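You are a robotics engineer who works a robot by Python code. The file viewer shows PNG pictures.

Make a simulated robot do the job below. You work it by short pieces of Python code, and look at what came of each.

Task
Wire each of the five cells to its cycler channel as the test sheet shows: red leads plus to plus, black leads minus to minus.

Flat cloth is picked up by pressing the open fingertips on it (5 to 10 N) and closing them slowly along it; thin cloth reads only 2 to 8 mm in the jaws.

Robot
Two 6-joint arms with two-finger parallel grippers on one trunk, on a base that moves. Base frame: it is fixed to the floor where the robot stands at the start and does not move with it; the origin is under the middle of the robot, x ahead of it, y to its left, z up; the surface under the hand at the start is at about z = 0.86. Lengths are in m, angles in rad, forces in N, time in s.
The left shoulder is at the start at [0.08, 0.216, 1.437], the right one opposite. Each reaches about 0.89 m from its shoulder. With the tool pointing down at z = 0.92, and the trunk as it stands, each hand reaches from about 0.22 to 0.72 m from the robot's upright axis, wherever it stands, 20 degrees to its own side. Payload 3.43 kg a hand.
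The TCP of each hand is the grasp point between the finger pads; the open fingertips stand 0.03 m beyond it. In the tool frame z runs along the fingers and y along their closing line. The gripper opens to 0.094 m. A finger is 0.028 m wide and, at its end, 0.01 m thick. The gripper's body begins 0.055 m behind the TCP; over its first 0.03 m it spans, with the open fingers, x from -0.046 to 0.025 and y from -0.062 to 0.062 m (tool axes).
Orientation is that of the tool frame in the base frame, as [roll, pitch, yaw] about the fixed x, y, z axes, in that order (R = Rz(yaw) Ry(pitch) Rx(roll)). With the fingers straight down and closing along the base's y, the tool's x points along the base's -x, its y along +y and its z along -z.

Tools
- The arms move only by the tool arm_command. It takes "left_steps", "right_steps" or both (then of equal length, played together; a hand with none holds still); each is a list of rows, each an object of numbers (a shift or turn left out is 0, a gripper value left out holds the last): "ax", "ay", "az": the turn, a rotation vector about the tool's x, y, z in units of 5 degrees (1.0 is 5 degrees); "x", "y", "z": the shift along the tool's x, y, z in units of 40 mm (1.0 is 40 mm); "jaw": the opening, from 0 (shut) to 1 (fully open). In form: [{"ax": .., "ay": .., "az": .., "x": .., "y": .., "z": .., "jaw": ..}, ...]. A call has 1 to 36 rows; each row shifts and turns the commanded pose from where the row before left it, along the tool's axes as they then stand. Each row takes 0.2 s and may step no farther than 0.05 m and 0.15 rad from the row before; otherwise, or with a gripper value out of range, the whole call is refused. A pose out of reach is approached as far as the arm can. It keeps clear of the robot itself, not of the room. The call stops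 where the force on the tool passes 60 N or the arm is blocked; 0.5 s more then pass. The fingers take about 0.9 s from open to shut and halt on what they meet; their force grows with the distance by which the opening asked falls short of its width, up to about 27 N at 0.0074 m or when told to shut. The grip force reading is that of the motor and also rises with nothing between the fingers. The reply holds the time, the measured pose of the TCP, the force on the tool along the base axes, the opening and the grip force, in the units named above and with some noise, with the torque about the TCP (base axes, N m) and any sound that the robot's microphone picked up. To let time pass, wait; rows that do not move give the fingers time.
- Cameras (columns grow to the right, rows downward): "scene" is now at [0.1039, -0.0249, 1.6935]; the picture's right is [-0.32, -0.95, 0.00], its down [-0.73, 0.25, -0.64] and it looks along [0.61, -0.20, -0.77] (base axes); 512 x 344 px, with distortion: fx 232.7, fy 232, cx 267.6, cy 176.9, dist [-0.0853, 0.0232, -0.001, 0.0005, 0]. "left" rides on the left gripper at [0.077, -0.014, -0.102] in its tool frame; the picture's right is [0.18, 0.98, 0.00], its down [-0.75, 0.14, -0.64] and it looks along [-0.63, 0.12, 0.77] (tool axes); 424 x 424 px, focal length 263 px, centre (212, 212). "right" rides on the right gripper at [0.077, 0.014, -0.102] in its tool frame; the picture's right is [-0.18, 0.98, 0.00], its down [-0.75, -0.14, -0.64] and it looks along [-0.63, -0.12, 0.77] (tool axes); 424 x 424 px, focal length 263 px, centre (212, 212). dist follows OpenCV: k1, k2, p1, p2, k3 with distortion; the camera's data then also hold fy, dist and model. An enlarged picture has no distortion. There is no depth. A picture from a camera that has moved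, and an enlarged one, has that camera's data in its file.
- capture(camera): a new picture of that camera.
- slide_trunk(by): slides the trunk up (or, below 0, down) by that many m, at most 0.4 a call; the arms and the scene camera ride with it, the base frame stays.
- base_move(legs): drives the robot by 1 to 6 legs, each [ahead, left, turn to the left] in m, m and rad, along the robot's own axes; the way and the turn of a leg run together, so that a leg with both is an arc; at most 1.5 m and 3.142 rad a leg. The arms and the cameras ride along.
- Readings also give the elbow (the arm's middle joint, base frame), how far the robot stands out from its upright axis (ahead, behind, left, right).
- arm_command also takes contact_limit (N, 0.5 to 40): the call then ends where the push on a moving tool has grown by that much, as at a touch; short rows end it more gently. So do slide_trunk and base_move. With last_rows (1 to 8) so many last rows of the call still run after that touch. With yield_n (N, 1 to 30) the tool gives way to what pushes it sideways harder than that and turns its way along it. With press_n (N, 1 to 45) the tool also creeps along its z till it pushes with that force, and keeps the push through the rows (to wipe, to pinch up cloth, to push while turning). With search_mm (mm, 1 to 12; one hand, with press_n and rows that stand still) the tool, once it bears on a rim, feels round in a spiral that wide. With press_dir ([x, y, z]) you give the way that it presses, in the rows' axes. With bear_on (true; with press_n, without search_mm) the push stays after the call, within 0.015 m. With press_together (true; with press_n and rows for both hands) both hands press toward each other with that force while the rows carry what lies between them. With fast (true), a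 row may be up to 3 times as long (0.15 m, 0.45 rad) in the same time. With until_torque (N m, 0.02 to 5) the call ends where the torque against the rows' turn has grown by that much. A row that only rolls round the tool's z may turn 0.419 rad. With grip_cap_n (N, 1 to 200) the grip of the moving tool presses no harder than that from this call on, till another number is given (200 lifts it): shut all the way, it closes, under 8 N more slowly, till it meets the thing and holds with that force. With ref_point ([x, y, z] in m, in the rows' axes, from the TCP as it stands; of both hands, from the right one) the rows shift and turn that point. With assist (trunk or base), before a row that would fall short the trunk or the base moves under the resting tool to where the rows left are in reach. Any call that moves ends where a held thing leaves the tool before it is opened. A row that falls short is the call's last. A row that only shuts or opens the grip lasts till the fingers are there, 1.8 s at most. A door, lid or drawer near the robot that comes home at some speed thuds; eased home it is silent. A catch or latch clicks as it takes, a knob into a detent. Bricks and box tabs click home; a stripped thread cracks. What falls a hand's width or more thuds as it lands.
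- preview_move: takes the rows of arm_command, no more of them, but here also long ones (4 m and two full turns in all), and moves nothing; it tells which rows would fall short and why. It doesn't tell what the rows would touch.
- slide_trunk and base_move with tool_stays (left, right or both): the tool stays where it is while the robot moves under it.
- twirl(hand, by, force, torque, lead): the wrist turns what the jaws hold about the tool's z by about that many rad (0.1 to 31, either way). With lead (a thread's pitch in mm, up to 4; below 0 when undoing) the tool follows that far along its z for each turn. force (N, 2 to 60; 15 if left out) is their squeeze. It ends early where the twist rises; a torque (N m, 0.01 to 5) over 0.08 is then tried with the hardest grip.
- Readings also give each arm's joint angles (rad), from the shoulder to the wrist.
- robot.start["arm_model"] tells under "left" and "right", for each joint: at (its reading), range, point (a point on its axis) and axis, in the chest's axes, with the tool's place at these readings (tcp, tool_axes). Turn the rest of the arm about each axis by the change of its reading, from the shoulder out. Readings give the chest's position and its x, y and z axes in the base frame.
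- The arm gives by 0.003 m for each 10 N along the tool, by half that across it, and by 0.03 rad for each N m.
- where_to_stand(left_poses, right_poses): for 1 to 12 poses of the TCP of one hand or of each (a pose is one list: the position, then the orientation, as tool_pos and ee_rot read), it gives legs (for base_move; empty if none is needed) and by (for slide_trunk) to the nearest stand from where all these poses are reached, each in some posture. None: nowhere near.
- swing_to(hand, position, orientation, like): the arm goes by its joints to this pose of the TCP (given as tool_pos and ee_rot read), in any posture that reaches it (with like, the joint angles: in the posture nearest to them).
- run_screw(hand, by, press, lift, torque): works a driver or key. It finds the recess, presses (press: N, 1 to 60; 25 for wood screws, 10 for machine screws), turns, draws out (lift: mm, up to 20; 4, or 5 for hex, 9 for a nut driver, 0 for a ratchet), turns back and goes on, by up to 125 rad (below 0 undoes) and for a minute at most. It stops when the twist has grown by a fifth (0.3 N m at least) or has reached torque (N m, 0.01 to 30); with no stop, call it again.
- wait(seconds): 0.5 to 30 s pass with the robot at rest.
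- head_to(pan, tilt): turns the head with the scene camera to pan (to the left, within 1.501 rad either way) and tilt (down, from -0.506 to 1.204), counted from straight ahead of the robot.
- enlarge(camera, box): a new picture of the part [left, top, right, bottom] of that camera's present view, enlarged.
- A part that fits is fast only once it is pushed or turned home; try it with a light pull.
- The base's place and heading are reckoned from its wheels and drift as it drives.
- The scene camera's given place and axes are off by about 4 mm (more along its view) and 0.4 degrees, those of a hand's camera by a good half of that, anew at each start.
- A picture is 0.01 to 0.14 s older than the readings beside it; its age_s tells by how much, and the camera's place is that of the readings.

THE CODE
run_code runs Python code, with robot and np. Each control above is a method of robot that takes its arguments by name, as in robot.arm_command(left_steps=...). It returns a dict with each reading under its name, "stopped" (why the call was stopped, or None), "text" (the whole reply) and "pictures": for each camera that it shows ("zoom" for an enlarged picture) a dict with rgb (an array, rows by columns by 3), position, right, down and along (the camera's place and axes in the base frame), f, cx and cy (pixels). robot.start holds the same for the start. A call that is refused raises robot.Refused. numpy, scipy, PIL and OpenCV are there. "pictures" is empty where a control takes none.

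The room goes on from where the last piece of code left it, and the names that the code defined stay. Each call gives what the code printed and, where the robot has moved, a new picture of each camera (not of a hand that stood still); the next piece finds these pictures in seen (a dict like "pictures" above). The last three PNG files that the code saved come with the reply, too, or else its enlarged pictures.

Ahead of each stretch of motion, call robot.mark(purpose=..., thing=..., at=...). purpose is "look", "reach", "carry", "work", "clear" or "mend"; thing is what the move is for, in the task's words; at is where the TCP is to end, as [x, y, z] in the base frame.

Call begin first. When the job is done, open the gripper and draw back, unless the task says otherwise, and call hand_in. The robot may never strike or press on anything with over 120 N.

Request:
begin()

```text
The code runs in /workdir/runs/start0.
time_s: 0.0
left_tool_pos: [0.4871, 0.0259, 1.0004]
left_ee_rot: [3.141, -0.001, -3.141]
left_force: [0.0, -0.2, -0.5]
left_wrist_torque: [0.0, 0.0, 0.04]
left_finger_gap: 0.0939
left_gripper_force: 0.0
left_joint angles: [-0.436, 0.312, 0.0, 1.698, 0.0, -2.011, 0.436]
left_elbow: [0.2136, 0.1547, 1.1073]
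right_tool_pos: [0.4897, -0.4084, 0.9991]
right_ee_rot: [-3.14, -0.001, 3.142]
right_force: [1.2, 1.2, 0.4]
right_wrist_torque: [0.03, 0.0, 0.0]
right_finger_gap: 0.0941
right_gripper_force: 0.0
right_joint angles: [0.44, 0.321, 0.0, 1.684, 0.0, -2.007, -0.44]
right_elbow: [0.2146, -0.2802, 1.1049]
trunk travel left (down, up): [-0.768, 0.072]
robot x, y, heading: [-0.0015, 0.0019, -0.004]
stands out: [0.542, 0.332, 0.308, 0.47]
chest position: [0.0022, 0.0006, 1.4372]
chest axes: [[1.0, 0.0, -0.0002], [0.0, 1.0, 0.0001], [0.0002, -0.0001, 1.0]]
head pan, tilt: [-0.325, 0.878]
at 0 s; pictures: scene, right, left
```

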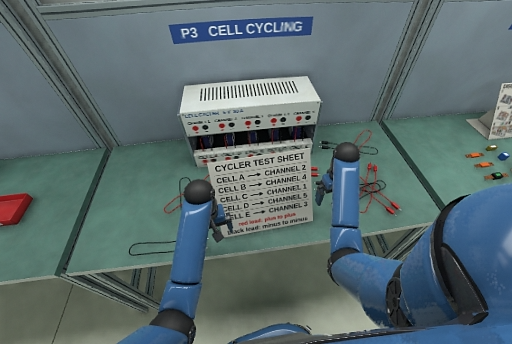

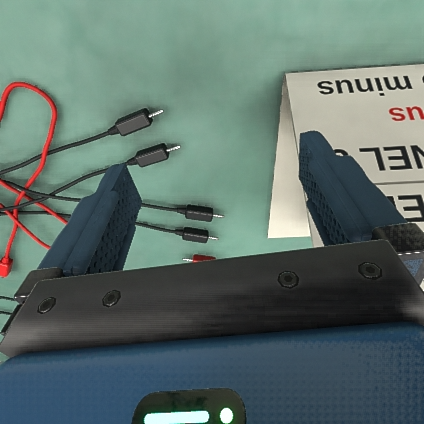

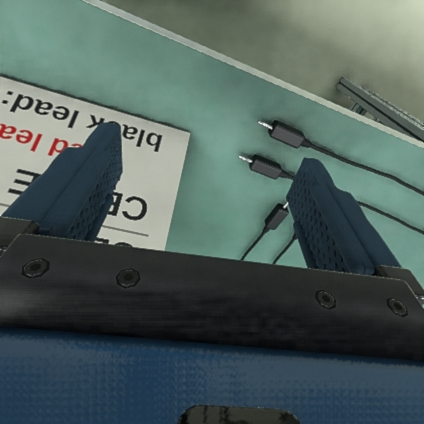

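```python
import numpy as np, json
from PIL import Image
print(robot.start.keys())
print(robot.start['arm_model'])
for k,v in robot.start['pictures'].items():
    print(k,{a:b for a,b in v.items() if a!='rgb'})
r=robot.enlarge(camera='scene',box=[170,65,340,180])
print(r['text'])
r=robot.enlarge(camera='scene',box=[170,135,340,250])
r=robot.enlarge(camera='scene',box=[300,115,440,235])
```

```text
dict_keys(['stopped', 'text', 'time_s', 'left_tool_pos', 'left_ee_rot', 'left_force', 'left_wrist_torque', 'left_finger_gap', 'left_gripper_force', 'left_joint angles', 'left_elbow', 'right_tool_pos', 'right_ee_rot', 'right_force', 'right_wrist_torque', 'right_finger_gap', 'right_gripper_force', 'right_joint angles', 'right_elbow', 'trunk travel left (down, up)', 'robot x, y, heading', 'stands out', 'chest position', 'chest axes', 'head pan, tilt', 'pictures', 'arm_model'])
{'left': {'at': [-0.43651, 0.31259, 0.0, 1.69768, 0.0, -2.0101, 0.43633], 'range': [[-1.8675, 1.8675], [-1.15192, 2.16421], [0.0, 0.0], [0.03491, 2.56563], [-2.86234, 2.86234], [-2.00713, 2.00713], [-3.00197, 3.00197]], 'point': [[0.0796, 0.2158, 0.1021], [0.0797, 0.2157, 0.0002], [0.11, 0.2016, -0.1032], [0.2127, 0.1537, -0.3333], [0.3103, 0.1082, -0.3235], [0.4874, 0.0256, -0.2316], [0.4874, 0.0256, -0.3016]], 'axis': [[-0.0002, 0.0001, 1.0], [-0.4227, -0.9063, 0.0], [0.0, 0.0, 0.0], [-0.4227, -0.9063, 0.0], [-0.82, 0.3825, -0.4257], [-0.4227, -0.9063, -0.0001], [-0.0005, 0.0002, 1.0]], 'slides': [False, False, False, False, False, False, False], 'tcp': [0.4875, 0.0256, -0.4366], 'tool_axes': [[-1.0, 0.0, -0.0005], [0.0, 1.0, -0.0002], [0.0005, -0.0002, -1.0]]}, 'right': {'at': [0.4393, 0.32132, 0.0, 1.68512, 0.0, -2.00626, -0.4393], 'range': [[-1.8675, 1.8675], [-1.15192, 2.16421], [0.0, 0.0], [0.03491,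 2.56563], [-2.86234, 2.86234], [-2.00713, 2.00713], [-3.00197, 3.00197]], 'point': [[0.0796, -0.2155, 0.1021], [0.0797, -0.2155, 0.0002], [0.1108, -0.2301, -0.1029], [0.2151, -0.2792, -0.3319], [0.3127, -0.325, -0.3226], [0.4898, -0.4082, -0.2314], [0.4898, -0.4083, -0.3014]], 'axis': [[0.0002, -0.0001, -1.0], [-0.4253, -0.905, 0.0], [0.0, 0.0, 0.0], [-0.4253, -0.905, 0.0], [0.8204, -0.3856, 0.4222], [-0.4253, -0.905, 0.0001], [0.0003, -0.0002, -1.0]], 'slides': [False, False, False, False, False, False, False], 'tcp': [0.4899, -0.4083, -0.4364], 'tool_axes': [[-1.0, 0.0001, -0.0003], [0.0001, 1.0, -0.0002], [0.0003, -0.0002, -1.0]]}}
scene {'position': array([ 0.1039, -0.0249,  1.6935]), 'right': array([-0.3186, -0.9479,  0.    ]), 'down': array([-0.7294,  0.2452, -0.6386]), 'along': array([ 0.6053, -0.2035, -0.7695]), 'f': 232.7, 'cx': 267.6, 'cy': 176.9, 'fy': 232.0, 'dist': array([-0.0853,  0.0232, -0.001 ,  0.0005,  0.    ]), 'model': 'radial', 'age_s': 0.096}
right {'position': array([ 0.4131, -0.3937,  1.1013]), 'right': array([1.843e-01, 9.829e-01, 1.000e-04]), 'down': array([ 0.7531, -0.1414,  0.6425]), 'along': array([ 0.6315, -0.1183, -0.7663]), 'f': 263.0, 'cx': 212.0, 'cy': 212.0, 'age_s': 0.104}
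left {'position': array([0.4124, 0.0112, 1.1015]), 'right': array([-1.849e-01,  9.827e-01,  5.000e-04]), 'down': array([0.7528, 0.1413, 0.6429]), 'along': array([ 0.6318,  0.1193, -0.7659]), 'f': 263.0, 'cx': 212.0, 'cy': 212.0, 'age_s': 0.114}
2.90 times; it has an f, cx and cy of its own
at 0 s; pictures: 002_zoom.png, 003_zoom.png, 004_zoom.png
```

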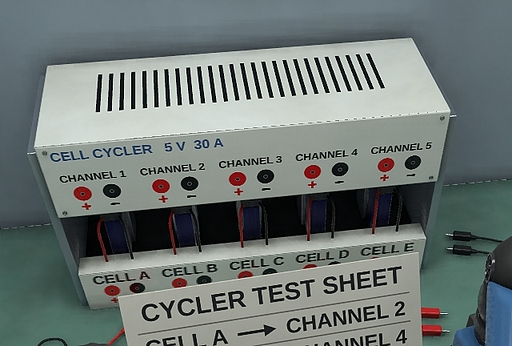

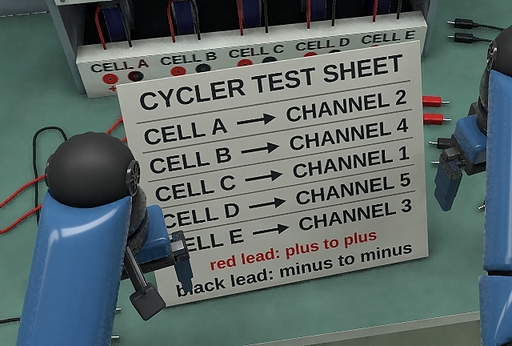

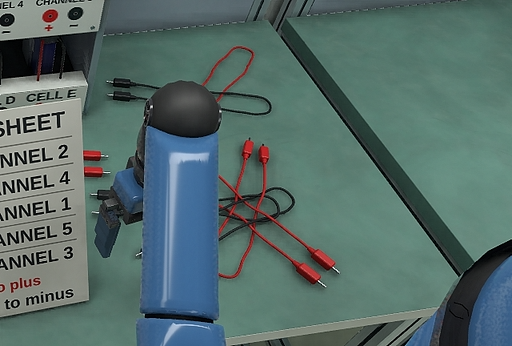

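```python
r=robot.enlarge(camera='scene',box=[120,165,240,270])
r=robot.enlarge(camera='scene',box=[175,105,255,170])
r=robot.enlarge(camera='scene',box=[245,100,325,165])
print({a:b for a,b in r['pictures']['zoom'].items() if a!='rgb'})
```

```text
{'position': array([ 0.1039, -0.0249,  1.6935]), 'right': array([-0.3186, -0.9479,  0.    ]), 'down': array([-0.7294,  0.2452, -0.6386]), 'along': array([ 0.6053, -0.2035, -0.7695]), 'f': 1214.7, 'cx': 163.6, 'cy': 407.9, 'age_s': 0.096}
at 0 s; pictures: 005_zoom.png, 006_zoom.png, 007_zoom.png
```

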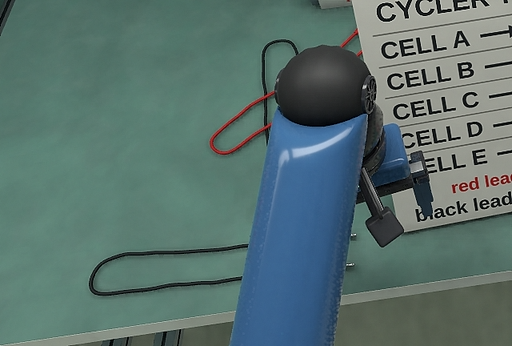

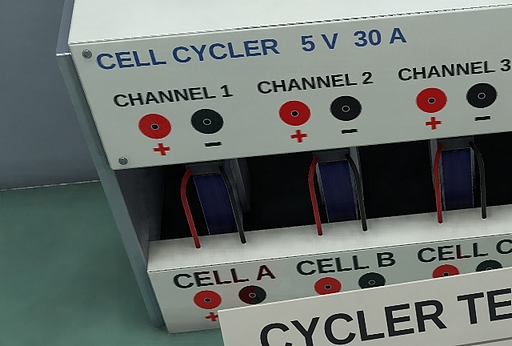

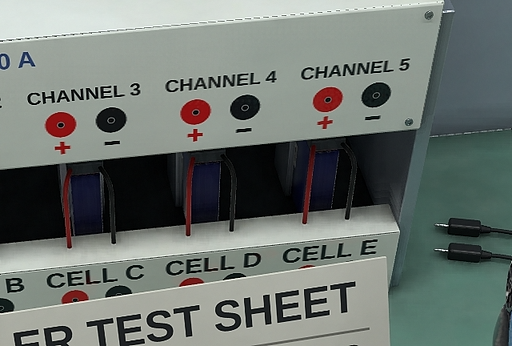

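```python
import cv2
from scipy.spatial.transform import Rotation as Rot
def ray(p,u,v):
    if 'dist' in p and p.get('dist') is not None:
        K=np.array([[p['f'],0,p['cx']],[0,p.get('fy',p['f']),p['cy']],[0,0,1]])
        xy=cv2.undistortPoints(np.array([[[u,v]]],float),K,np.array(p['dist'],float))[0,0]
    else:
        xy=[(u-p['cx'])/p['f'],(v-p['cy'])/p.get('fy',p['f'])]
    d=np.array(p['along'])+xy[0]*np.array(p['right'])+xy[1]*np.array(p['down'])
    return np.array(p['position']),d/np.linalg.norm(d)
def onz(p,u,v,z):
    o,d=ray(p,u,v); return o+d*(z-o[2])/d[2]
def onplane(p,u,v,p0,n):
    o,d=ray(p,u,v); return o+d*np.dot(np.array(p0)-o,n)/np.dot(d,n)
def proj(p,X):
    X=np.atleast_2d(X)-p['position']
    c=np.stack([X@p['right'],X@p['down'],X@p['along']],1)
    if 'dist' in p and p.get('dist') is not None:
        K=np.array([[p['f'],0,p['cx']],[0,p.get('fy',p['f']),p['cy']],[0,0,1]])
        return cv2.projectPoints(c,np.zeros(3),np.zeros(3),K,np.array(p['dist'],float))[0][:,0]
    return np.stack([c[:,0]/c[:,2]*p['f']+p['cx'],c[:,1]/c[:,2]*p.get('fy',p['f'])+p['cy']],1)
def tri(obs):
    A=np.zeros((3,3));b=np.zeros(3)
    for p,u,v in obs:
        o,d=ray(p,u,v);M=np.eye(3)-np.outer(d,d);A+=M;b+=M@o
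    X=np.linalg.solve(A,b)
    return X,[np.round(proj(p,X)[0]-[u,v],1) for p,u,v in obs]
np.set_printoptions(precision=4,suppress=True)
S0=robot.start['pictures']['scene'];L0=robot.start['pictures']['left'];R0=robot.start['pictures']['right']
def zoom(cam,box):
    return robot.enlarge(camera=cam,box=box)['pictures']['zoom']
Z1=zoom('scene',[170,65,340,180]);Z2=zoom('scene',[170,135,340,250]);Z3=zoom('scene',[300,115,440,235])
print('sheet front right corner', tri([(Z2,429,257),(R0,285,72)]))
print('sheet front left corner', onz(L0,191,132,0.86))
print('sheet front right', onz(Z2,429,257,.86), onz(R0,285,72,.86))
print('sheet back right', onz(R0,268,238,.86))
print('cycler bottom left', onz(Z1,84,306,.86),onz(Z1,91,309,.86))
print('cycler bottom right', onz(Z1,426,268,.86))
print('table edge', onz(S0,66,274,.86), onz(S0,300,246,.86), onz(S0,400,230,.86))
print('wall', onz(S0,110,146,.86), onz(S0,370,122,.86))
```

```text
sheet front right corner (array([ 0.4752, -0.3438,  0.864 ]), [array([0.9, 1.1]), array([0.9, 2.2])])
sheet front left corner [0.5173 0.0107 0.86  ]
sheet front right [ 0.4789 -0.3451  0.86  ] [ 0.4744 -0.3437  0.86  ]
sheet back right [ 0.669  -0.3673  0.86  ]
cycler bottom left [0.9333 0.0665 0.86  ] [0.9228 0.0564 0.86  ]
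cycler bottom right [ 0.8334 -0.5127  0.86  ]
table edge [0.5562 0.5958 0.86  ] [ 0.3996 -0.2528  0.86  ] [ 0.3266 -0.6601  0.86  ]
wall [1.2419 0.5016 0.86  ] [ 0.9681 -0.9565  0.86  ]
at 0 s; pictures: 008_zoom.png, 009_zoom.png, 010_zoom.png
```

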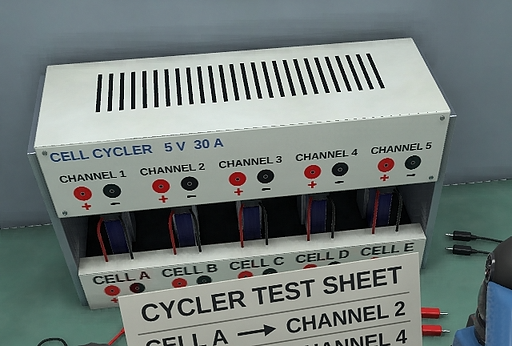

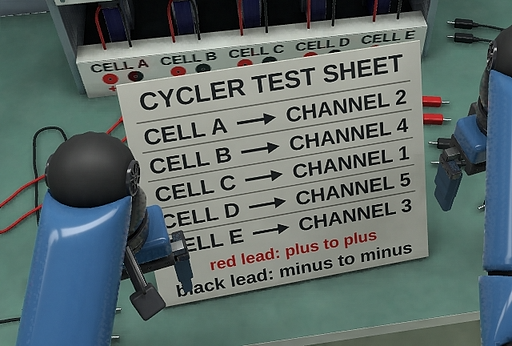

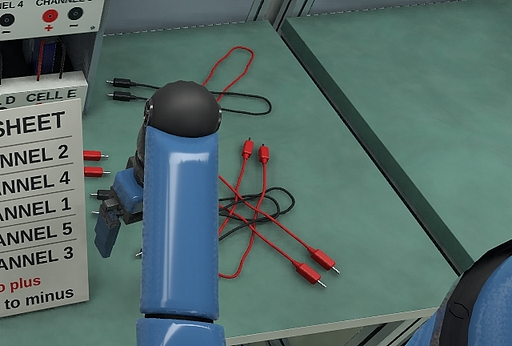

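```python
a=np.array([0.5173,0.0107,0.86]);b=np.array([0.4744,-0.3437,0.86]);c=np.array([0.669,-0.3673,0.86])
e=(a-b)/np.linalg.norm(a-b);n=np.array([e[1],-e[0],0]);print(e,n,np.linalg.norm(a-b),(c-b)@n,(c-b)@e)
print('ridge',onplane(Z2,118,83,(b+c)/2,n),onplane(Z2,422,42,(b+c)/2,n))
print('ridge via side plane',onplane(Z2,118,83,a,e),onplane(Z2,422,42,b,e))
# panel
pl=np.array([0.9228,0.0564,0.86]);pr=onz(Z1,419,270,.86);print(pr)
e2=(pl-pr)/np.linalg.norm(pl-pr);n2=np.array([e2[1],-e2[0],0]);print(e2,n2)
for uv in [(82,193),(112,190),(161,186),(190,183),(237,179),(265,176),(312,171),(340,169),(386,165),(413,162),(112,291),(138,287),(180,283),(205,279),(246,275),(35,153),(451,115),(80,276),(426,238)]:
    print(uv,onplane(Z1,*uv,pl,n2))
for uv in [(116,127),(150,116),(163,111),(136,160),(166,151),(180,147),(186,211),(212,214),(224,216),(182,234),(208,236),(218,238)]:
    print(uv,onz(R0,*uv,.867))
im=Image.fromarray(R0['rgb']).crop((90,90,250,270)).resize((800,900),Image.BICUBIC);im.save('a.png')
zr=zoom('right',[100,95,190,185]);Image.fromarray(zr['rgb']).save('b.png')
zl=zoom('left',[230,110,330,210]);Image.fromarray(zl['rgb']).save('c.png')
```

```text
[0.1202 0.9928 0.    ] [ 0.9928 -0.1202  0.    ] 0.3569870725950731 0.19602580981798223 -4.34189391994682e-05
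ridge [ 0.614  -0.0063  1.1856] [ 0.5749 -0.3294  1.1805]
ridge via side plane [ 0.6477 -0.0051  1.152 ] [ 0.6252 -0.362   1.1257]
[ 0.8328 -0.4989  0.86  ]
[0.16   0.9871 0.    ] [ 0.9871 -0.16    0.    ]
(82, 193) [0.9162 0.0158 1.0948]
(112, 190) [ 0.9096 -0.025   1.0947]
(161, 186) [ 0.8987 -0.0922  1.0931]
(190, 183) [ 0.8921 -0.1327  1.0932]
(237, 179) [ 0.8814 -0.1989  1.0919]
(265, 176) [ 0.8749 -0.239   1.0921]
(312, 171) [ 0.8639 -0.3069  1.0925]
(340, 169) [ 0.8573 -0.3479  1.091 ]
(386, 165) [ 0.8462 -0.4162  1.0898]
(413, 162) [ 0.8396 -0.4566  1.0903]
(112, 291) [0.9161 0.0152 0.8962]
(138, 287) [ 0.9094 -0.0264  0.8984]
(180, 283) [ 0.8985 -0.0934  0.8963]
(205, 279) [ 0.8919 -0.1342  0.8988]
(246, 275) [ 0.8811 -0.201   0.897 ]
(35, 153) [0.9232 0.0587 1.1658]
(451, 115) [ 0.8325 -0.5007  1.1637]
(80, 276) [0.9227 0.0558 0.9374]
(426, 238) [ 0.8326 -0.5     0.9343]
(116, 127) [ 0.4903 -0.4975  0.867 ]
(150, 116) [ 0.4864 -0.4636  0.867 ]
(163, 111) [ 0.4843 -0.4509  0.867 ]
(136, 160) [ 0.5257 -0.4919  0.867 ]
(166, 151) [ 0.5218 -0.4596  0.867 ]
(180, 147) [ 0.5202 -0.4451  0.867 ]
(186, 211) [ 0.5991 -0.4592  0.867 ]
(212, 214) [ 0.6092 -0.4304  0.867 ]
(224, 216) [ 0.6148 -0.4171  0.867 ]
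(182, 234) [ 0.6345 -0.4734  0.867 ]
(208, 236) [ 0.644  -0.4421  0.867 ]
(218, 238) [ 0.6499 -0.4303  0.867 ]
at 0 s; pictures: a.png, b.png, c.png
```

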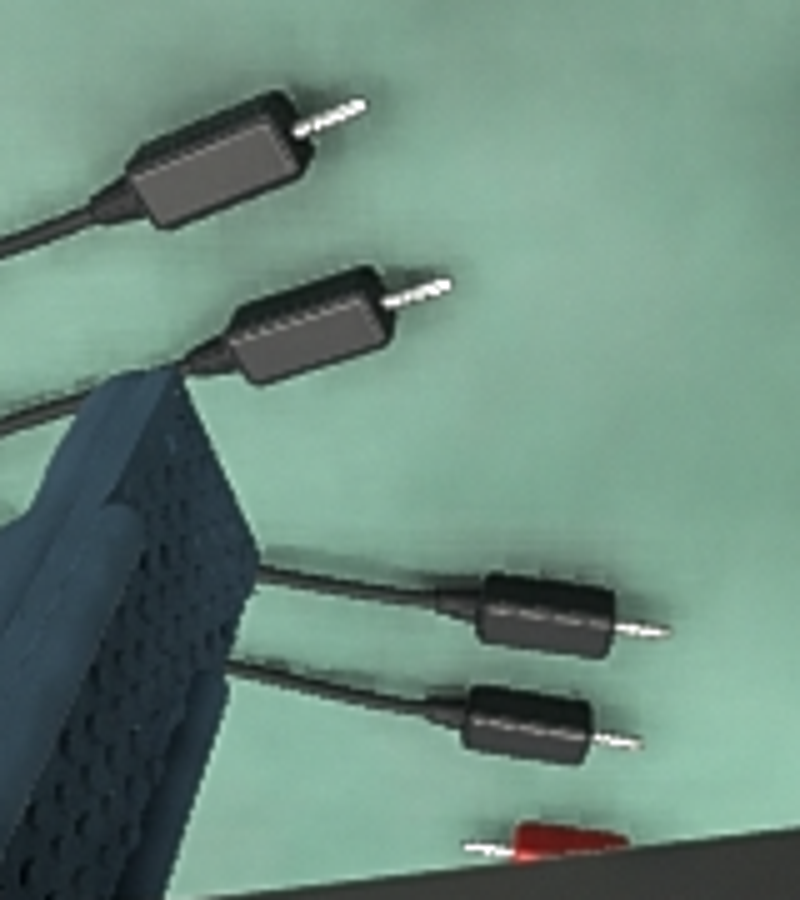

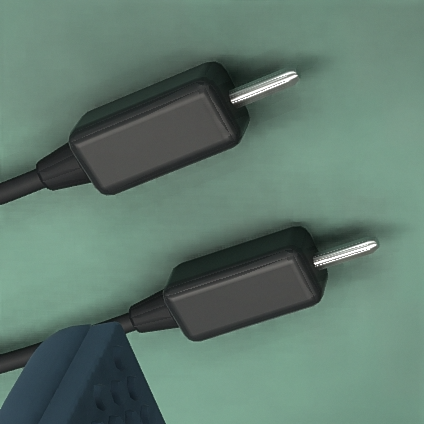

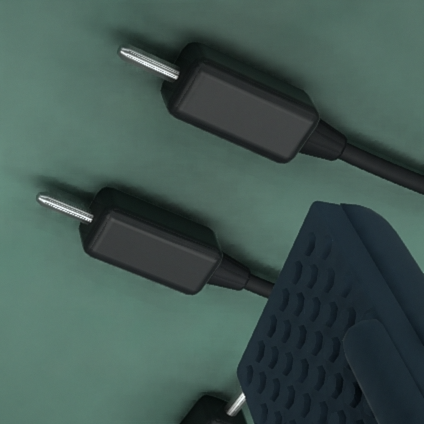

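```python
def lineplane(p,uv1,uv2):
    o,d1=ray(p,*uv1);_,d2=ray(p,*uv2);n=np.cross(d1,d2);return o,n/np.linalg.norm(n)
zr=zoom('right',[240,55,440-16,255-16]);Image.fromarray(zr['rgb']).resize((848,848),Image.BICUBIC).save('a.png')
zl=zoom('left',[60,100,220,260]);Image.fromarray(zl['rgb']).resize((848,848),Image.BICUBIC).save('b.png')
o,nn=lineplane(R0,(285,72),(313,245));print('right top',onplane(Z2,422,42,o,nn),onplane(Z2,429,257,o,nn))
o,nn=lineplane(L0,(191,132),(165,249));print('left top',onplane(Z2,118,83,o,nn))
Image.fromarray(S0['rgb']).resize((1536,1032),Image.BICUBIC).save('c.png')
```

```text
right top [ 0.6272 -0.3633  1.1235] [ 0.4774 -0.3438  0.8634]
left top [ 0.6175 -0.0062  1.1821]
at 0 s; pictures: a.png, b.png, c.png
```

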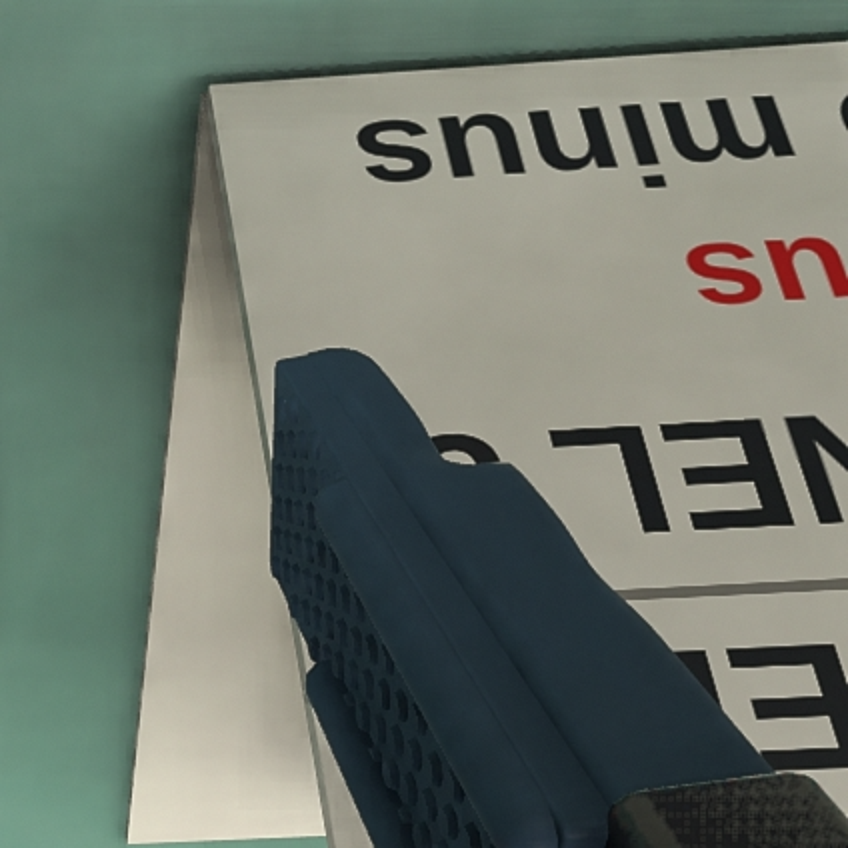

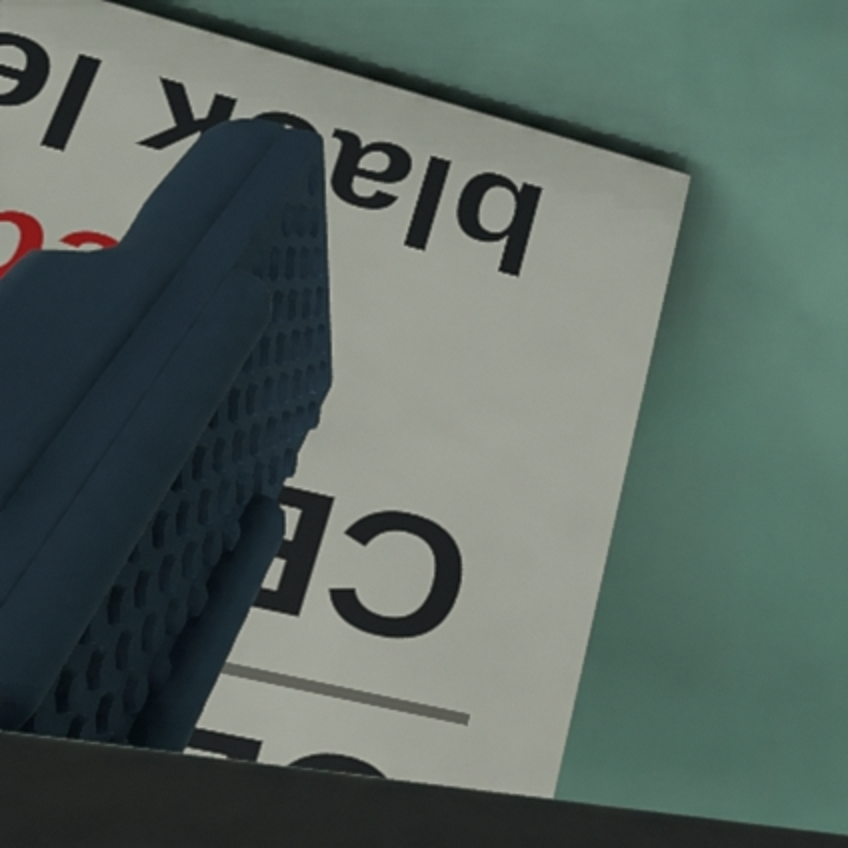

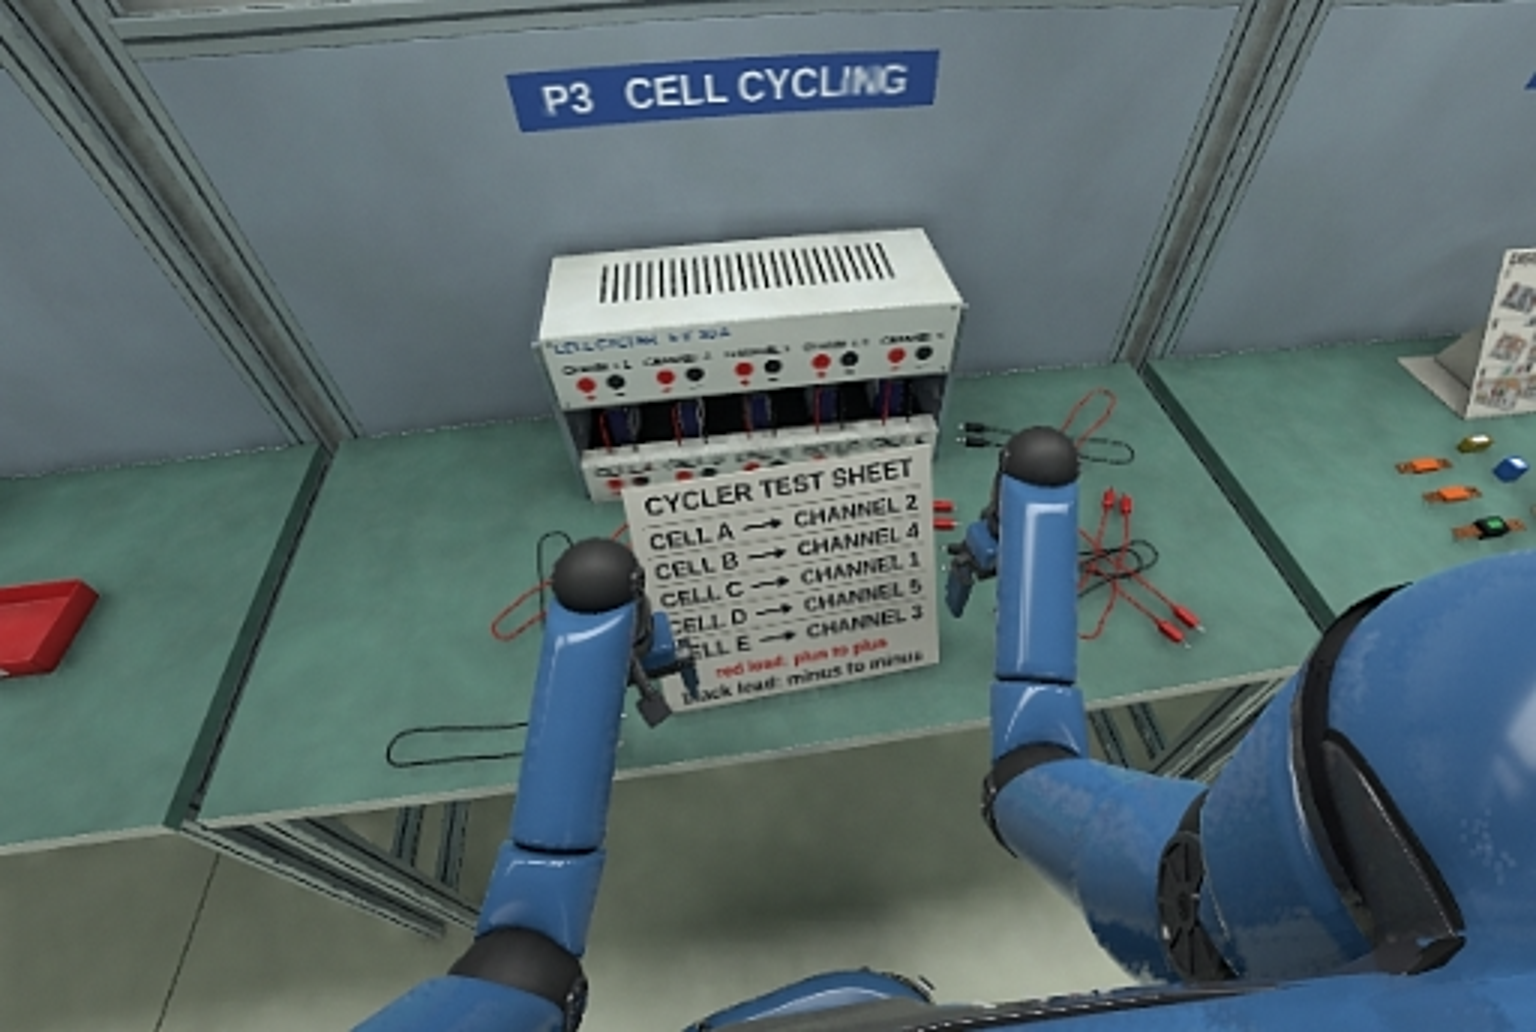

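```python
AM=robot.start['arm_model']
class Fr:  # cycler frame: u into panel, v left, z up
    def __init__(s,o,yaw): s.o=np.array([o[0],o[1],0.]);s.yaw=yaw;s.R=Rot.from_euler('z',yaw).as_matrix()
    def w(s,p): return np.asarray(p,float)@s.R.T+s.o
    def l(s,P): return (np.asarray(P,float)-s.o)@s.R
C=Fr((0.878,-0.221),-0.1607)
def topview(p,u0=-0.6,u1=0.35,v0=-0.85,v1=1.15,res=0.0015,z=0.862,F=None,grid=0.1):
    F=F or C
    us=np.arange(u1,u0,-res);vs=np.arange(v1,v0,-res)
    U,V=np.meshgrid(us,vs,indexing='ij')
    P=F.w(np.stack([U.ravel(),V.ravel(),np.full(U.size,z)],1))
    uv=proj(p,P).astype(np.float32).reshape(U.shape+(2,))
    im=cv2.remap(np.ascontiguousarray(p['rgb']),uv[...,0],uv[...,1],cv2.INTER_CUBIC)
    if grid:
        for g in np.arange(np.ceil(u0/grid)*grid,u1,grid):
            y=int((u1-g)/res);cv2.line(im,(0,y),(12,y),(255,255,0),1);cv2.putText(im,'%.2f'%g,(14,y+4),0,0.4,(255,255,0),1)
            for h in np.arange(np.ceil(v0/grid)*grid,v1,grid):
                cv2.circle(im,(int((v1-h)/res),y),1,(255,255,0),-1)
        for g in np.arange(np.ceil(v0/grid)*grid,v1,grid):
            x=int((v1-g)/res);cv2.line(im,(x,0),(x,12),(255,255,0),1);cv2.putText(im,'%.2f'%g,(x-14,24),0,0.4,(255,255,0),1)
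    return im
def save(im,name): Image.fromarray(im).save(name)
save(topview(S0),'a.png')
z=zoom('scene',[440,70,512,150]);save(z['rgb'],'b.png')
z=zoom('scene',[335,145,415,225]);save(z['rgb'],'c.png')
print(C.l([[0.5173,0.0107,0.86],[0.4744,-0.3437,0.86],[0.669,-0.3673,0.86],[0.6272,-0.3633,1.1235],[0,0,0]]))
```

```text
[[-0.3931  0.171   0.86  ]
 [-0.3788 -0.1857  0.86  ]
 [-0.1829 -0.1779  0.86  ]
 [-0.2248 -0.1806  1.1235]
 [-0.902   0.0777  0.    ]]
at 0 s; pictures: a.png, b.png, c.png
```

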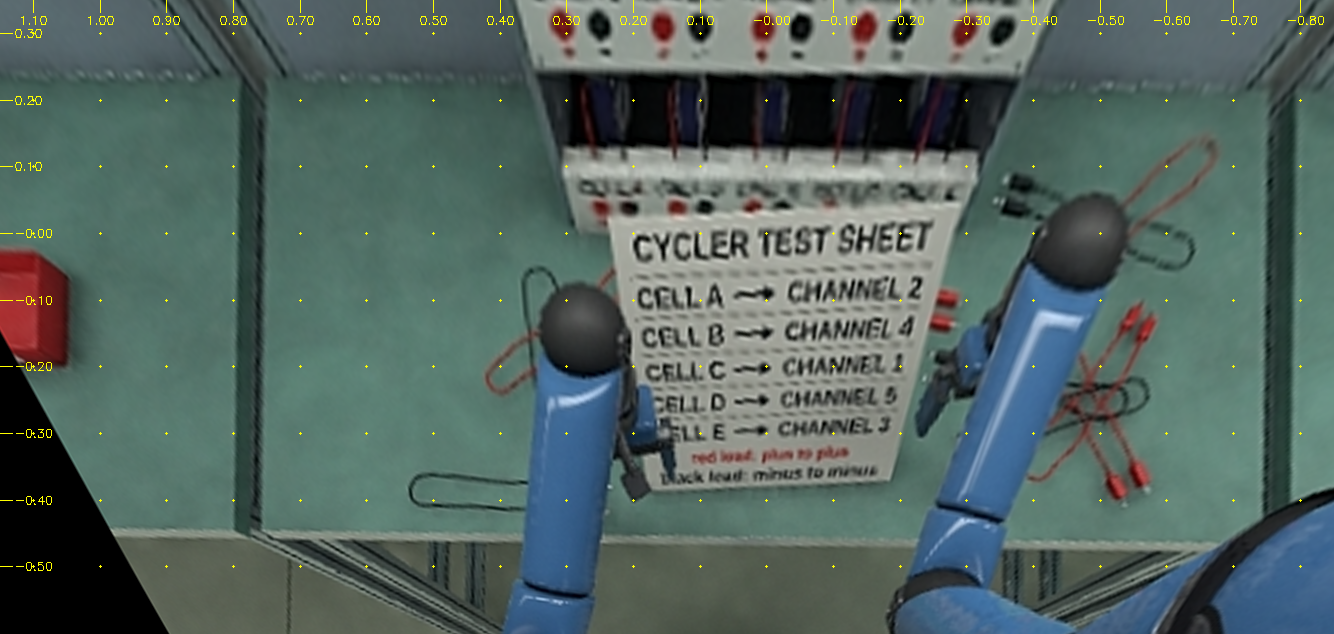

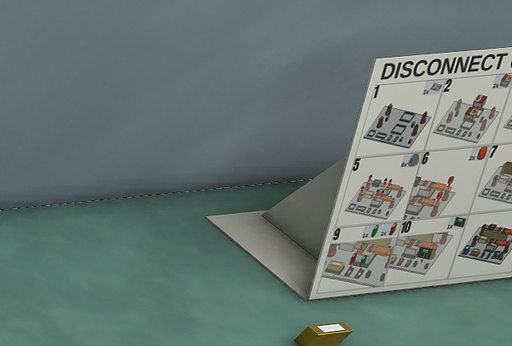

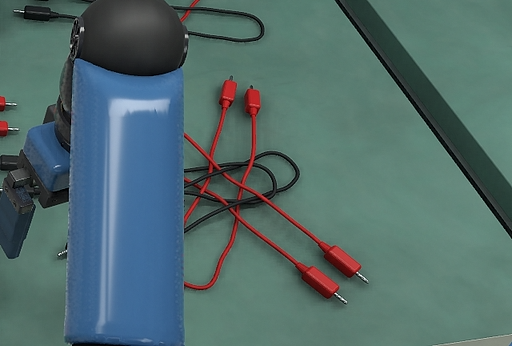

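```python
robot.mark(purpose='look',thing='bench edge and leads',at=[0.4871,0.0259,1.0004])
r=robot.head_to(pan=0.0,tilt=1.12)
print(r['text'])
S1=robot.capture(camera='scene')['pictures']['scene']
print({a:b for a,b in S1.items() if a!='rgb'})
save(cv2.resize(S1['rgb'],None,fx=3,fy=3,interpolation=cv2.INTER_CUBIC),'a.png')
```

```text
time_s: 1.2
left_tool_pos: [0.487, 0.0259, 1.0004]
left_ee_rot: [3.141, -0.001, -3.141]
left_force: [0.4, 0.1, 0.1]
left_wrist_torque: [0.01, 0.01, -0.02]
left_finger_gap: 0.0939
left_gripper_force: 0.1
left_joint angles: [-0.436, 0.312, 0.0, 1.698, 0.0, -2.011, 0.436]
left_elbow: [0.2136, 0.1547, 1.1073]
right_tool_pos: [0.4897, -0.4084, 0.9991]
right_ee_rot: [-3.14, -0.001, 3.142]
right_force: [1.0, 0.6, 0.2]
right_wrist_torque: [0.01, 0.01, -0.01]
right_finger_gap: 0.0941
right_gripper_force: 0.0
right_joint angles: [0.44, 0.321, 0.0, 1.684, 0.0, -2.007, -0.44]
right_elbow: [0.2146, -0.2802, 1.1049]
trunk travel left (down, up): [-0.768, 0.072]
robot x, y, heading: [-0.0015, 0.0019, -0.004]
stands out: [0.542, 0.332, 0.308, 0.47]
chest position: [0.0021, 0.0006, 1.4372]
chest axes: [[1.0, 0.0, -0.0002], [0.0, 1.0, 0.0001], [0.0002, -0.0001, 1.0]]
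head pan, tilt: [-0.002, 1.121]
{'position': array([ 0.0925, -0.0002,  1.6764]), 'right': array([-0.0012, -1.    , -0.0001]), 'down': array([-0.9007,  0.0012, -0.4344]), 'along': array([ 0.4344, -0.0005, -0.9007]), 'f': 232.7, 'cx': 267.6, 'cy': 176.9, 'fy': 232.0, 'dist': array([-0.0853,  0.0232, -0.001 ,  0.0005,  0.    ]), 'model': 'radial', 'age_s': 0.111}
at 1 s; pictures: scene, a.png
```

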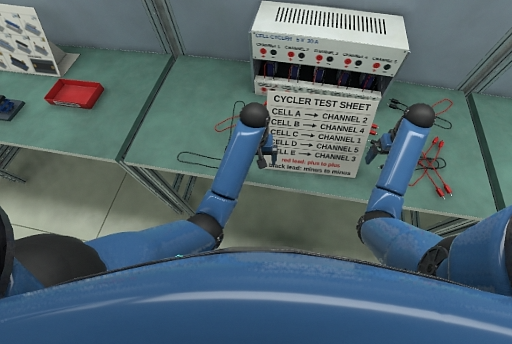

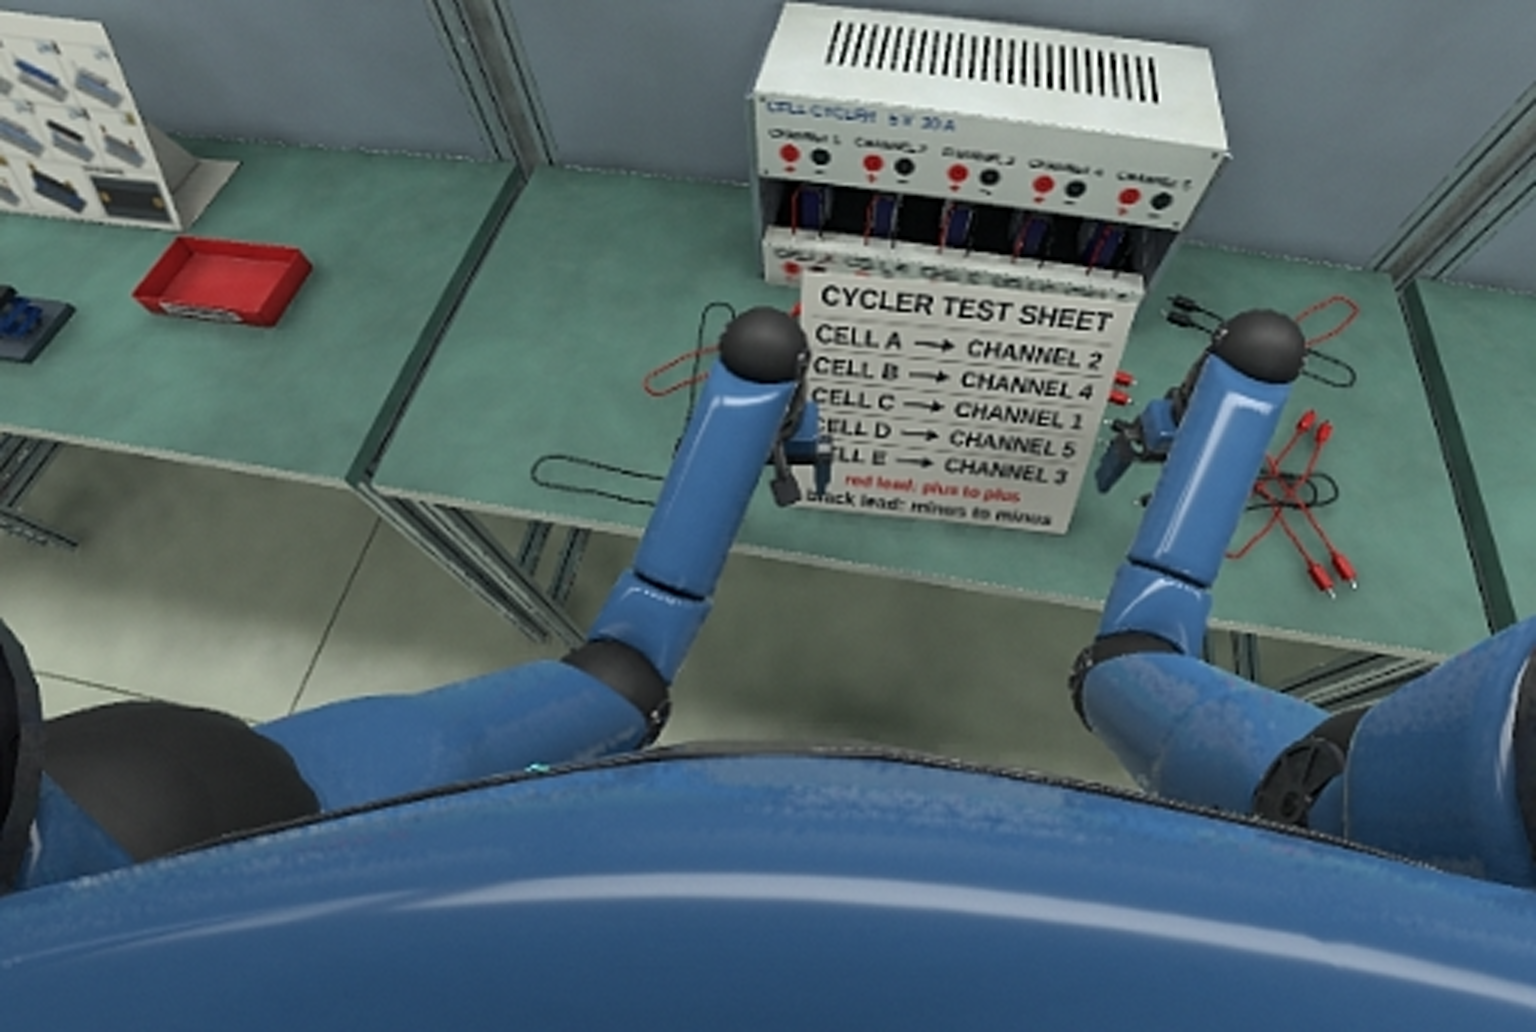

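```python
from scipy.optimize import least_squares
JI=[0,1,3,4,5,6]
def rotv(a,t):
    a=np.asarray(a);K=np.array([[0,-a[2],a[1]],[a[2],0,-a[0]],[-a[1],a[0],0]]);return np.eye(3)+np.sin(t)*K+(1-np.cos(t))*K@K
MD={}
for h in ('left','right'):
    m=AM[h];ax=[np.array(m['axis'][i])/np.linalg.norm(m['axis'][i]) for i in JI]
    Rt=np.array(m['tool_axes']).T;U_,_,V_=np.linalg.svd(Rt)
    MD[h]=dict(at=np.array(m['at'])[JI],ax=ax,pt=np.array(m['point'])[JI],tcp=np.array(m['tcp']),R=U_@V_,lim=np.array(m['range'])[JI])
def fk(h,q,full=False):
    m=MD[h];R=np.eye(3);t=np.zeros(3);pts=[];axs=[]
    for i in range(6):
        pts.append(R@m['pt'][i]+t);axs.append(R@m['ax'][i])
        Ri=rotv(m['ax'][i],q[i]-m['at'][i]);t=t+R@(m['pt'][i]-Ri@m['pt'][i]);R=R@Ri
    p=R@m['tcp']+t;Rt=R@m['R']
    return (p,Rt,np.array(pts),np.array(axs)) if full else (p,Rt)
def ik(h,p,R,q0,it=60,clip=True):
    q=np.array(q0,float);lim=MD[h]['lim']
    for k in range(it):
        pp,RR,pts,axs=fk(h,q,True)
        e=np.r_[p-pp,0.3*Rot.from_matrix(R@RR.T).as_rotvec()]
        if np.linalg.norm(e)<1e-5:break
        J=np.vstack([np.cross(axs,pp-pts).T,0.3*axs.T])
        dq=J.T@np.linalg.solve(J@J.T+1e-4*np.eye(6),e)
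        dq*=min(1,0.4/np.abs(dq).max());q=q+dq
        if clip:q=np.clip(q,lim[:,0],lim[:,1])
    return q,np.linalg.norm(e)
def margin(h,q):
    lim=MD[h]['lim'];return np.minimum(q-lim[:,0],lim[:,1]-q)
def toolR(yaw,th,roll=0):
    # plug axis horizontal at heading yaw; tool leans th from straight down toward the plug's tip; camera behind
    R0_=np.diag([-1.,1,-1])
    return Rot.from_euler('z',yaw).as_matrix()@Rot.from_euler('x',roll).as_matrix()@Rot.from_euler('y',-th).as_matrix()@R0_
print(toolR(0,0.5))
D=np.pi/180
def ikall(h,p,R):
    out=[]
    for q5 in (0,1.5,-1.5):
      for q7 in (-2,0,2):
        q0=MD[h]['at'].copy();q0[0]=0;q0[1]=.6;q0[2]=1;q0[3]=q5;q0[4]=-1.2;q0[5]=q7
        q,e=ik(h,p,R,q0)
        if e<1e-3 and not any(np.abs(q-o).max()<0.05 for o in out): out.append(q)
    return out
def test(h,G,yaw,th,ub,vb,zc,hd=0):
    R=toolR(yaw,th);p=np.array(G)-0.022*R[:,2]
    Rb=Rot.from_euler('z',hd).as_matrix()
    s=ikall(h,Rb.T@(p-np.array([ub,vb,zc])),Rb.T@R)
    if not s:return None
    return max(s,key=lambda q:margin(h,q).min())
tasks=[('left','A+',(-.02,.24,.897),0),('left','B-',(-.02,.09,.897),0),('right','B+',(-.02,.13,.897),0),('right','C+',(-.02,.02,.897),0),('right','E-',(-.02,-.24,.897),0),
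('right','1+',(-.02,.24,1.092),0),('left','4-',(-.02,-.13,1.092),0),('right','5-',(-.07,-.24,1.092),0),
('left','Lfront',(-.415,.27,.868),-100*D),('left','Lmid',(-.31,.27,.868),-150*D),('right','Rrear',(.07,-.38,.868),80*D),('right','Rrearred',(-.05,-.48,.868),130*D),
('right','Rred',(-.13,-.56,.868),-30*D),('right','Rred2',(-.38,-.53,.868),-155*D),('right','Rblk',(-.34,-.32,.868),110*D),('right','Rblk2',(-.2,-.27,.868),75*D),('right','Rbeh',(-.1,-.27,.868),-90*D)]
for ub,zc in [(-.68,1.437),(-.68,1.35),(-.65,1.3),(-.65,1.5)]:
    print(ub,zc)
    for h,nm,G,yaw in tasks:
        q=test(h,G,yaw,28*D,ub,0,zc)
        print('  ',h,nm,None if q is None else (np.round(q,2),round(margin(h,q).min(),2)))
```

```text
[[-0.8776  0.      0.4794]
 [ 0.      1.      0.    ]
 [-0.4794  0.     -0.8776]]
-0.68 1.437
   left A+ (array([ 0.05,  0.34,  1.32,  0.03, -1.17, -0.06]), np.float64(0.84))
   left B- (array([-0.26,  0.39,  1.24, -0.13, -1.16,  0.28]), np.float64(0.85))
   right B+ (array([-0.63,  0.82,  0.49, -0.35, -0.93,  0.79]), np.float64(0.46))
   right C+ (array([-0.46,  0.52,  1.03, -0.23, -1.12,  0.52]), np.float64(0.89))
   right E- (array([ 0.05,  0.34,  1.32,  0.03, -1.17, -0.06]), np.float64(0.84))
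   right 1+ (array([-0.77,  1.08,  0.58, -0.34, -1.31,  0.8 ]), np.float64(0.54))
   left 4- (array([-0.63,  0.77,  1.2 , -0.28, -1.56,  0.57]), np.float64(0.44))
   right 5- (array([ 0.06,  0.36,  1.93,  0.03, -1.8 , -0.04]), np.float64(0.2))
   left Lfront (array([ 0.66, -0.27,  1.93,  0.35, -2.01, -2.31]), np.float64(0.0))
   left Lmid None
   right Rrear None
   right Rrearred None
   right Rred (array([ 0.66,  0.35,  1.2 ,  0.07, -1.07, -0.15]), np.float64(0.93))
   right Rred2 (array([ 0.7 ,  0.17,  1.46, -0.46, -1.82,  1.93]), np.float64(0.18))
   right Rblk None
   right Rblk2 (array([ 0.4 ,  0.13,  1.51,  0.49, -1.7 , -1.66]), np.float64(0.31))
   right Rbeh (array([-0.1 ,  0.44,  1.07, -0.49, -1.56,  1.69]), np.float64(0.44))
-0.68 1.35
   left A+ (array([ 0.05,  0.36,  1.55,  0.02, -1.43, -0.05]), np.float64(0.58))
   left B- (array([-0.26,  0.41,  1.49, -0.12, -1.42,  0.25]), np.float64(0.59))
   right B+ (array([-0.63,  0.72,  0.95, -0.29, -1.28,  0.66]), np.float64(0.73))
   right C+ (array([-0.46,  0.52,  1.3 , -0.21, -1.38,  0.45]), np.float64(0.62))
   right E- (array([ 0.05,  0.36,  1.55,  0.02, -1.43, -0.05]), np.float64(0.58))
   right 1+ (array([-0.77,  1.13,  0.75, -0.33, -1.52,  0.72]), np.float64(0.49))
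   left 4- (array([-0.63,  0.88,  1.29, -0.28, -1.75,  0.52]), np.float64(0.26))
   right 5- None
   left Lfront None
   left Lmid None
   right Rrear None
   right Rrearred None
   right Rred (array([ 0.66,  0.35,  1.47,  0.06, -1.34, -0.13]), np.float64(0.66))
   right Rred2 None
   right Rblk None
   right Rblk2 (array([ 0.4 ,  0.16,  1.75,  0.52, -1.93, -1.53]), np.float64(0.07))
   right Rbeh (array([-0.1 ,  0.43,  1.36, -0.5 , -1.81,  1.56]), np.float64(0.2))
-0.65 1.3
   left A+ (array([ 0.05,  0.33,  1.77,  0.03, -1.61, -0.05]), np.float64(0.39))
   left B- (array([-0.28,  0.37,  1.71, -0.13, -1.6 ,  0.24]), np.float64(0.4))
   right B+ (array([-0.66,  0.65,  1.24, -0.29, -1.49,  0.63]), np.float64(0.52))
   right C+ (array([-0.49,  0.48,  1.53, -0.22, -1.57,  0.44]), np.float64(0.43))
   right E- (array([ 0.06,  0.33,  1.77,  0.03, -1.61, -0.05]), np.float64(0.4))
   right 1+ (array([-0.8 ,  1.1 ,  0.97, -0.35, -1.71,  0.68]), np.float64(0.29))
   left 4- (array([-0.66,  0.89,  1.43, -0.31, -1.91,  0.5 ]), np.float64(0.1))
   right 5- None
   left Lfront None
   left Lmid None
   right Rrear None
   right Rrearred None
   right Rred (array([ 0.7 ,  0.32,  1.68,  0.08, -1.52, -0.16]), np.float64(0.48))
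   right Rred2 None
   right Rblk None
   right Rblk2 None
   right Rbeh (array([-0.11,  0.37,  1.6 , -0.53, -1.98,  1.47]), np.float64(0.03))
-0.65 1.5
   left A+ (array([ 0.05,  0.27,  1.22,  0.03, -1.  , -0.06]), np.float64(1.01))
   left B- (array([-0.28,  0.32,  1.14, -0.15, -1.  ,  0.33]), np.float64(1.01))
   right B+ None
   right C+ (array([-0.49,  0.47,  0.91, -0.27, -0.96,  0.6 ]), np.float64(0.87))
   right E- (array([ 0.06,  0.27,  1.22,  0.03, -1.  , -0.07]), np.float64(1.01))
   right 1+ (array([-0.8 ,  0.96,  0.64, -0.36, -1.26,  0.85]), np.float64(0.6))
   left 4- (array([-0.66,  0.65,  1.22, -0.29, -1.48,  0.63]), np.float64(0.53))
   right 5- (array([ 0.06,  0.2 ,  1.94,  0.03, -1.65, -0.05]), np.float64(0.35))
   left Lfront (array([ 0.74, -0.31,  1.76,  0.3 , -1.84, -2.46]), np.float64(0.17))
   left Lmid (array([ 0.3 ,  0.06,  1.4 ,  0.11, -1.94, -2.9 ]), np.float64(0.07))
   right Rrear None
   right Rrearred None
   right Rred (array([ 0.7 ,  0.32,  1.05,  0.1 , -0.89, -0.22]), np.float64(1.01))
   right Rred2 (array([ 0.75,  0.13,  1.31, -0.45, -1.63,  1.97]), np.float64(0.38))
   right Rblk (array([ 0.65, -0.04,  1.51,  0.27, -1.88, -2.54]), np.float64(0.12))
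   right Rblk2 (array([ 0.43,  0.08,  1.37,  0.48, -1.55, -1.77]), np.float64(0.46))
   right Rbeh (array([-0.11,  0.39,  0.94, -0.49, -1.41,  1.78]), np.float64(0.6))
at 1 s; pictures: none, as the robot has not moved
```

```python
def sheetR(al,sgn,psi):
    e=np.array([0,1.,0]);d=np.array([-.5,0,-.866])
    z=np.cos(al)*d-np.sin(al)*e;x=sgn*(np.sin(al)*d+np.cos(al)*e);y=np.cross(z,x)
    R=np.stack([x,y,z],1);U_,_,V_=np.linalg.svd(R)
    return Rot.from_euler('z',psi).as_matrix()@U_@V_
def best(h,p,R,ub,vb,zc,hd=0):
    Rb=Rot.from_euler('z',hd).as_matrix()
    s=ikall(h,Rb.T@(np.array(p)-np.array([ub,vb,zc])),Rb.T@R)
    if not s:return None
    q=max(s,key=lambda q:margin(h,q).min());return (np.round(q,2),round(float(margin(h,q).min()),2))
for ub,zc in [(-.66,1.5),(-.72,1.5),(-.68,1.437)]:
  for al in (25,35,45):
    for sg in (1,):
        print(ub,zc,al,sg,'grip',best('left',(-.237,0,1.115),sheetR(al*D,sg,.04),ub,0,zc),'lift',best('left',(-.237,0,1.16),sheetR(al*D,sg,.04),ub,0,zc))
        for pl,psi in [((-.14,.62,1.115),60),((-.12,.6,1.115),30),((-.18,.7,1.115),90),((-.1,.58,1.115),0)]:
            print('      ',pl,psi,best('left',pl,sheetR(al*D,sg,psi*D),ub,0,zc))
```

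```text
-0.66 1.5 25 1 grip None lift None
       (-0.14, 0.62, 1.115) 60 None
       (-0.12, 0.6, 1.115) 30 None
       (-0.18, 0.7, 1.115) 90 None
       (-0.1, 0.58, 1.115) 0 None
-0.66 1.5 35 1 grip None lift None
       (-0.14, 0.62, 1.115) 60 None
       (-0.12, 0.6, 1.115) 30 None
       (-0.18, 0.7, 1.115) 90 (array([ 1.11,  0.99,  0.48,  0.77, -1.61, -0.97]), 0.4)
       (-0.1, 0.58, 1.115) 0 None
-0.66 1.5 45 1 grip (array([-0.16,  0.2 ,  1.77,  1.  , -2.01, -0.71]), 0.0) lift None
       (-0.14, 0.62, 1.115) 60 None
       (-0.12, 0.6, 1.115) 30 None
       (-0.18, 0.7, 1.115) 90 (array([ 1.14,  0.85,  0.69,  0.91, -1.58, -0.93]), 0.43)
       (-0.1, 0.58, 1.115) 0 None
-0.72 1.5 25 1 grip None lift None
       (-0.14, 0.62, 1.115) 60 None
       (-0.12, 0.6, 1.115) 30 None
       (-0.18, 0.7, 1.115) 90 None
       (-0.1, 0.58, 1.115) 0 None
-0.72 1.5 35 1 grip None lift None
       (-0.14, 0.62, 1.115) 60 None
       (-0.12, 0.6, 1.115) 30 None
       (-0.18, 0.7, 1.115) 90 None
       (-0.1, 0.58, 1.115) 0 None
-0.72 1.5 45 1 grip (array([-0.14,  0.36,  1.54,  0.98, -1.99, -0.78]), 0.02) lift None
       (-0.14, 0.62, 1.115) 60 None
       (-0.12, 0.6, 1.115) 30 None
       (-0.18, 0.7, 1.115) 90 None
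       (-0.1, 0.58, 1.115) 0 None
-0.68 1.437 25 1 grip None lift None
       (-0.14, 0.62, 1.115) 60 None
       (-0.12, 0.6, 1.115) 30 None
       (-0.18, 0.7, 1.115) 90 None
       (-0.1, 0.58, 1.115) 0 None
-0.68 1.437 35 1 grip None lift None
       (-0.14, 0.62, 1.115) 60 None
       (-0.12, 0.6, 1.115) 30 None
       (-0.18, 0.7, 1.115) 90 (array([ 1.08,  0.99,  0.66,  0.78, -1.72, -0.82]), 0.29)
       (-0.1, 0.58, 1.115) 0 None
-0.68 1.437 45 1 grip None lift None
       (-0.14, 0.62, 1.115) 60 (array([ 0.97,  1.14,  0.29,  0.85, -1.78, -1.23]), 0.22)
       (-0.12, 0.6, 1.115) 30 None
       (-0.18, 0.7, 1.115) 90 (array([ 1.11,  0.87,  0.84,  0.92, -1.66, -0.78]), 0.35)
       (-0.1, 0.58, 1.115) 0 None
at 1 s; pictures: none, as the robot has not moved
```

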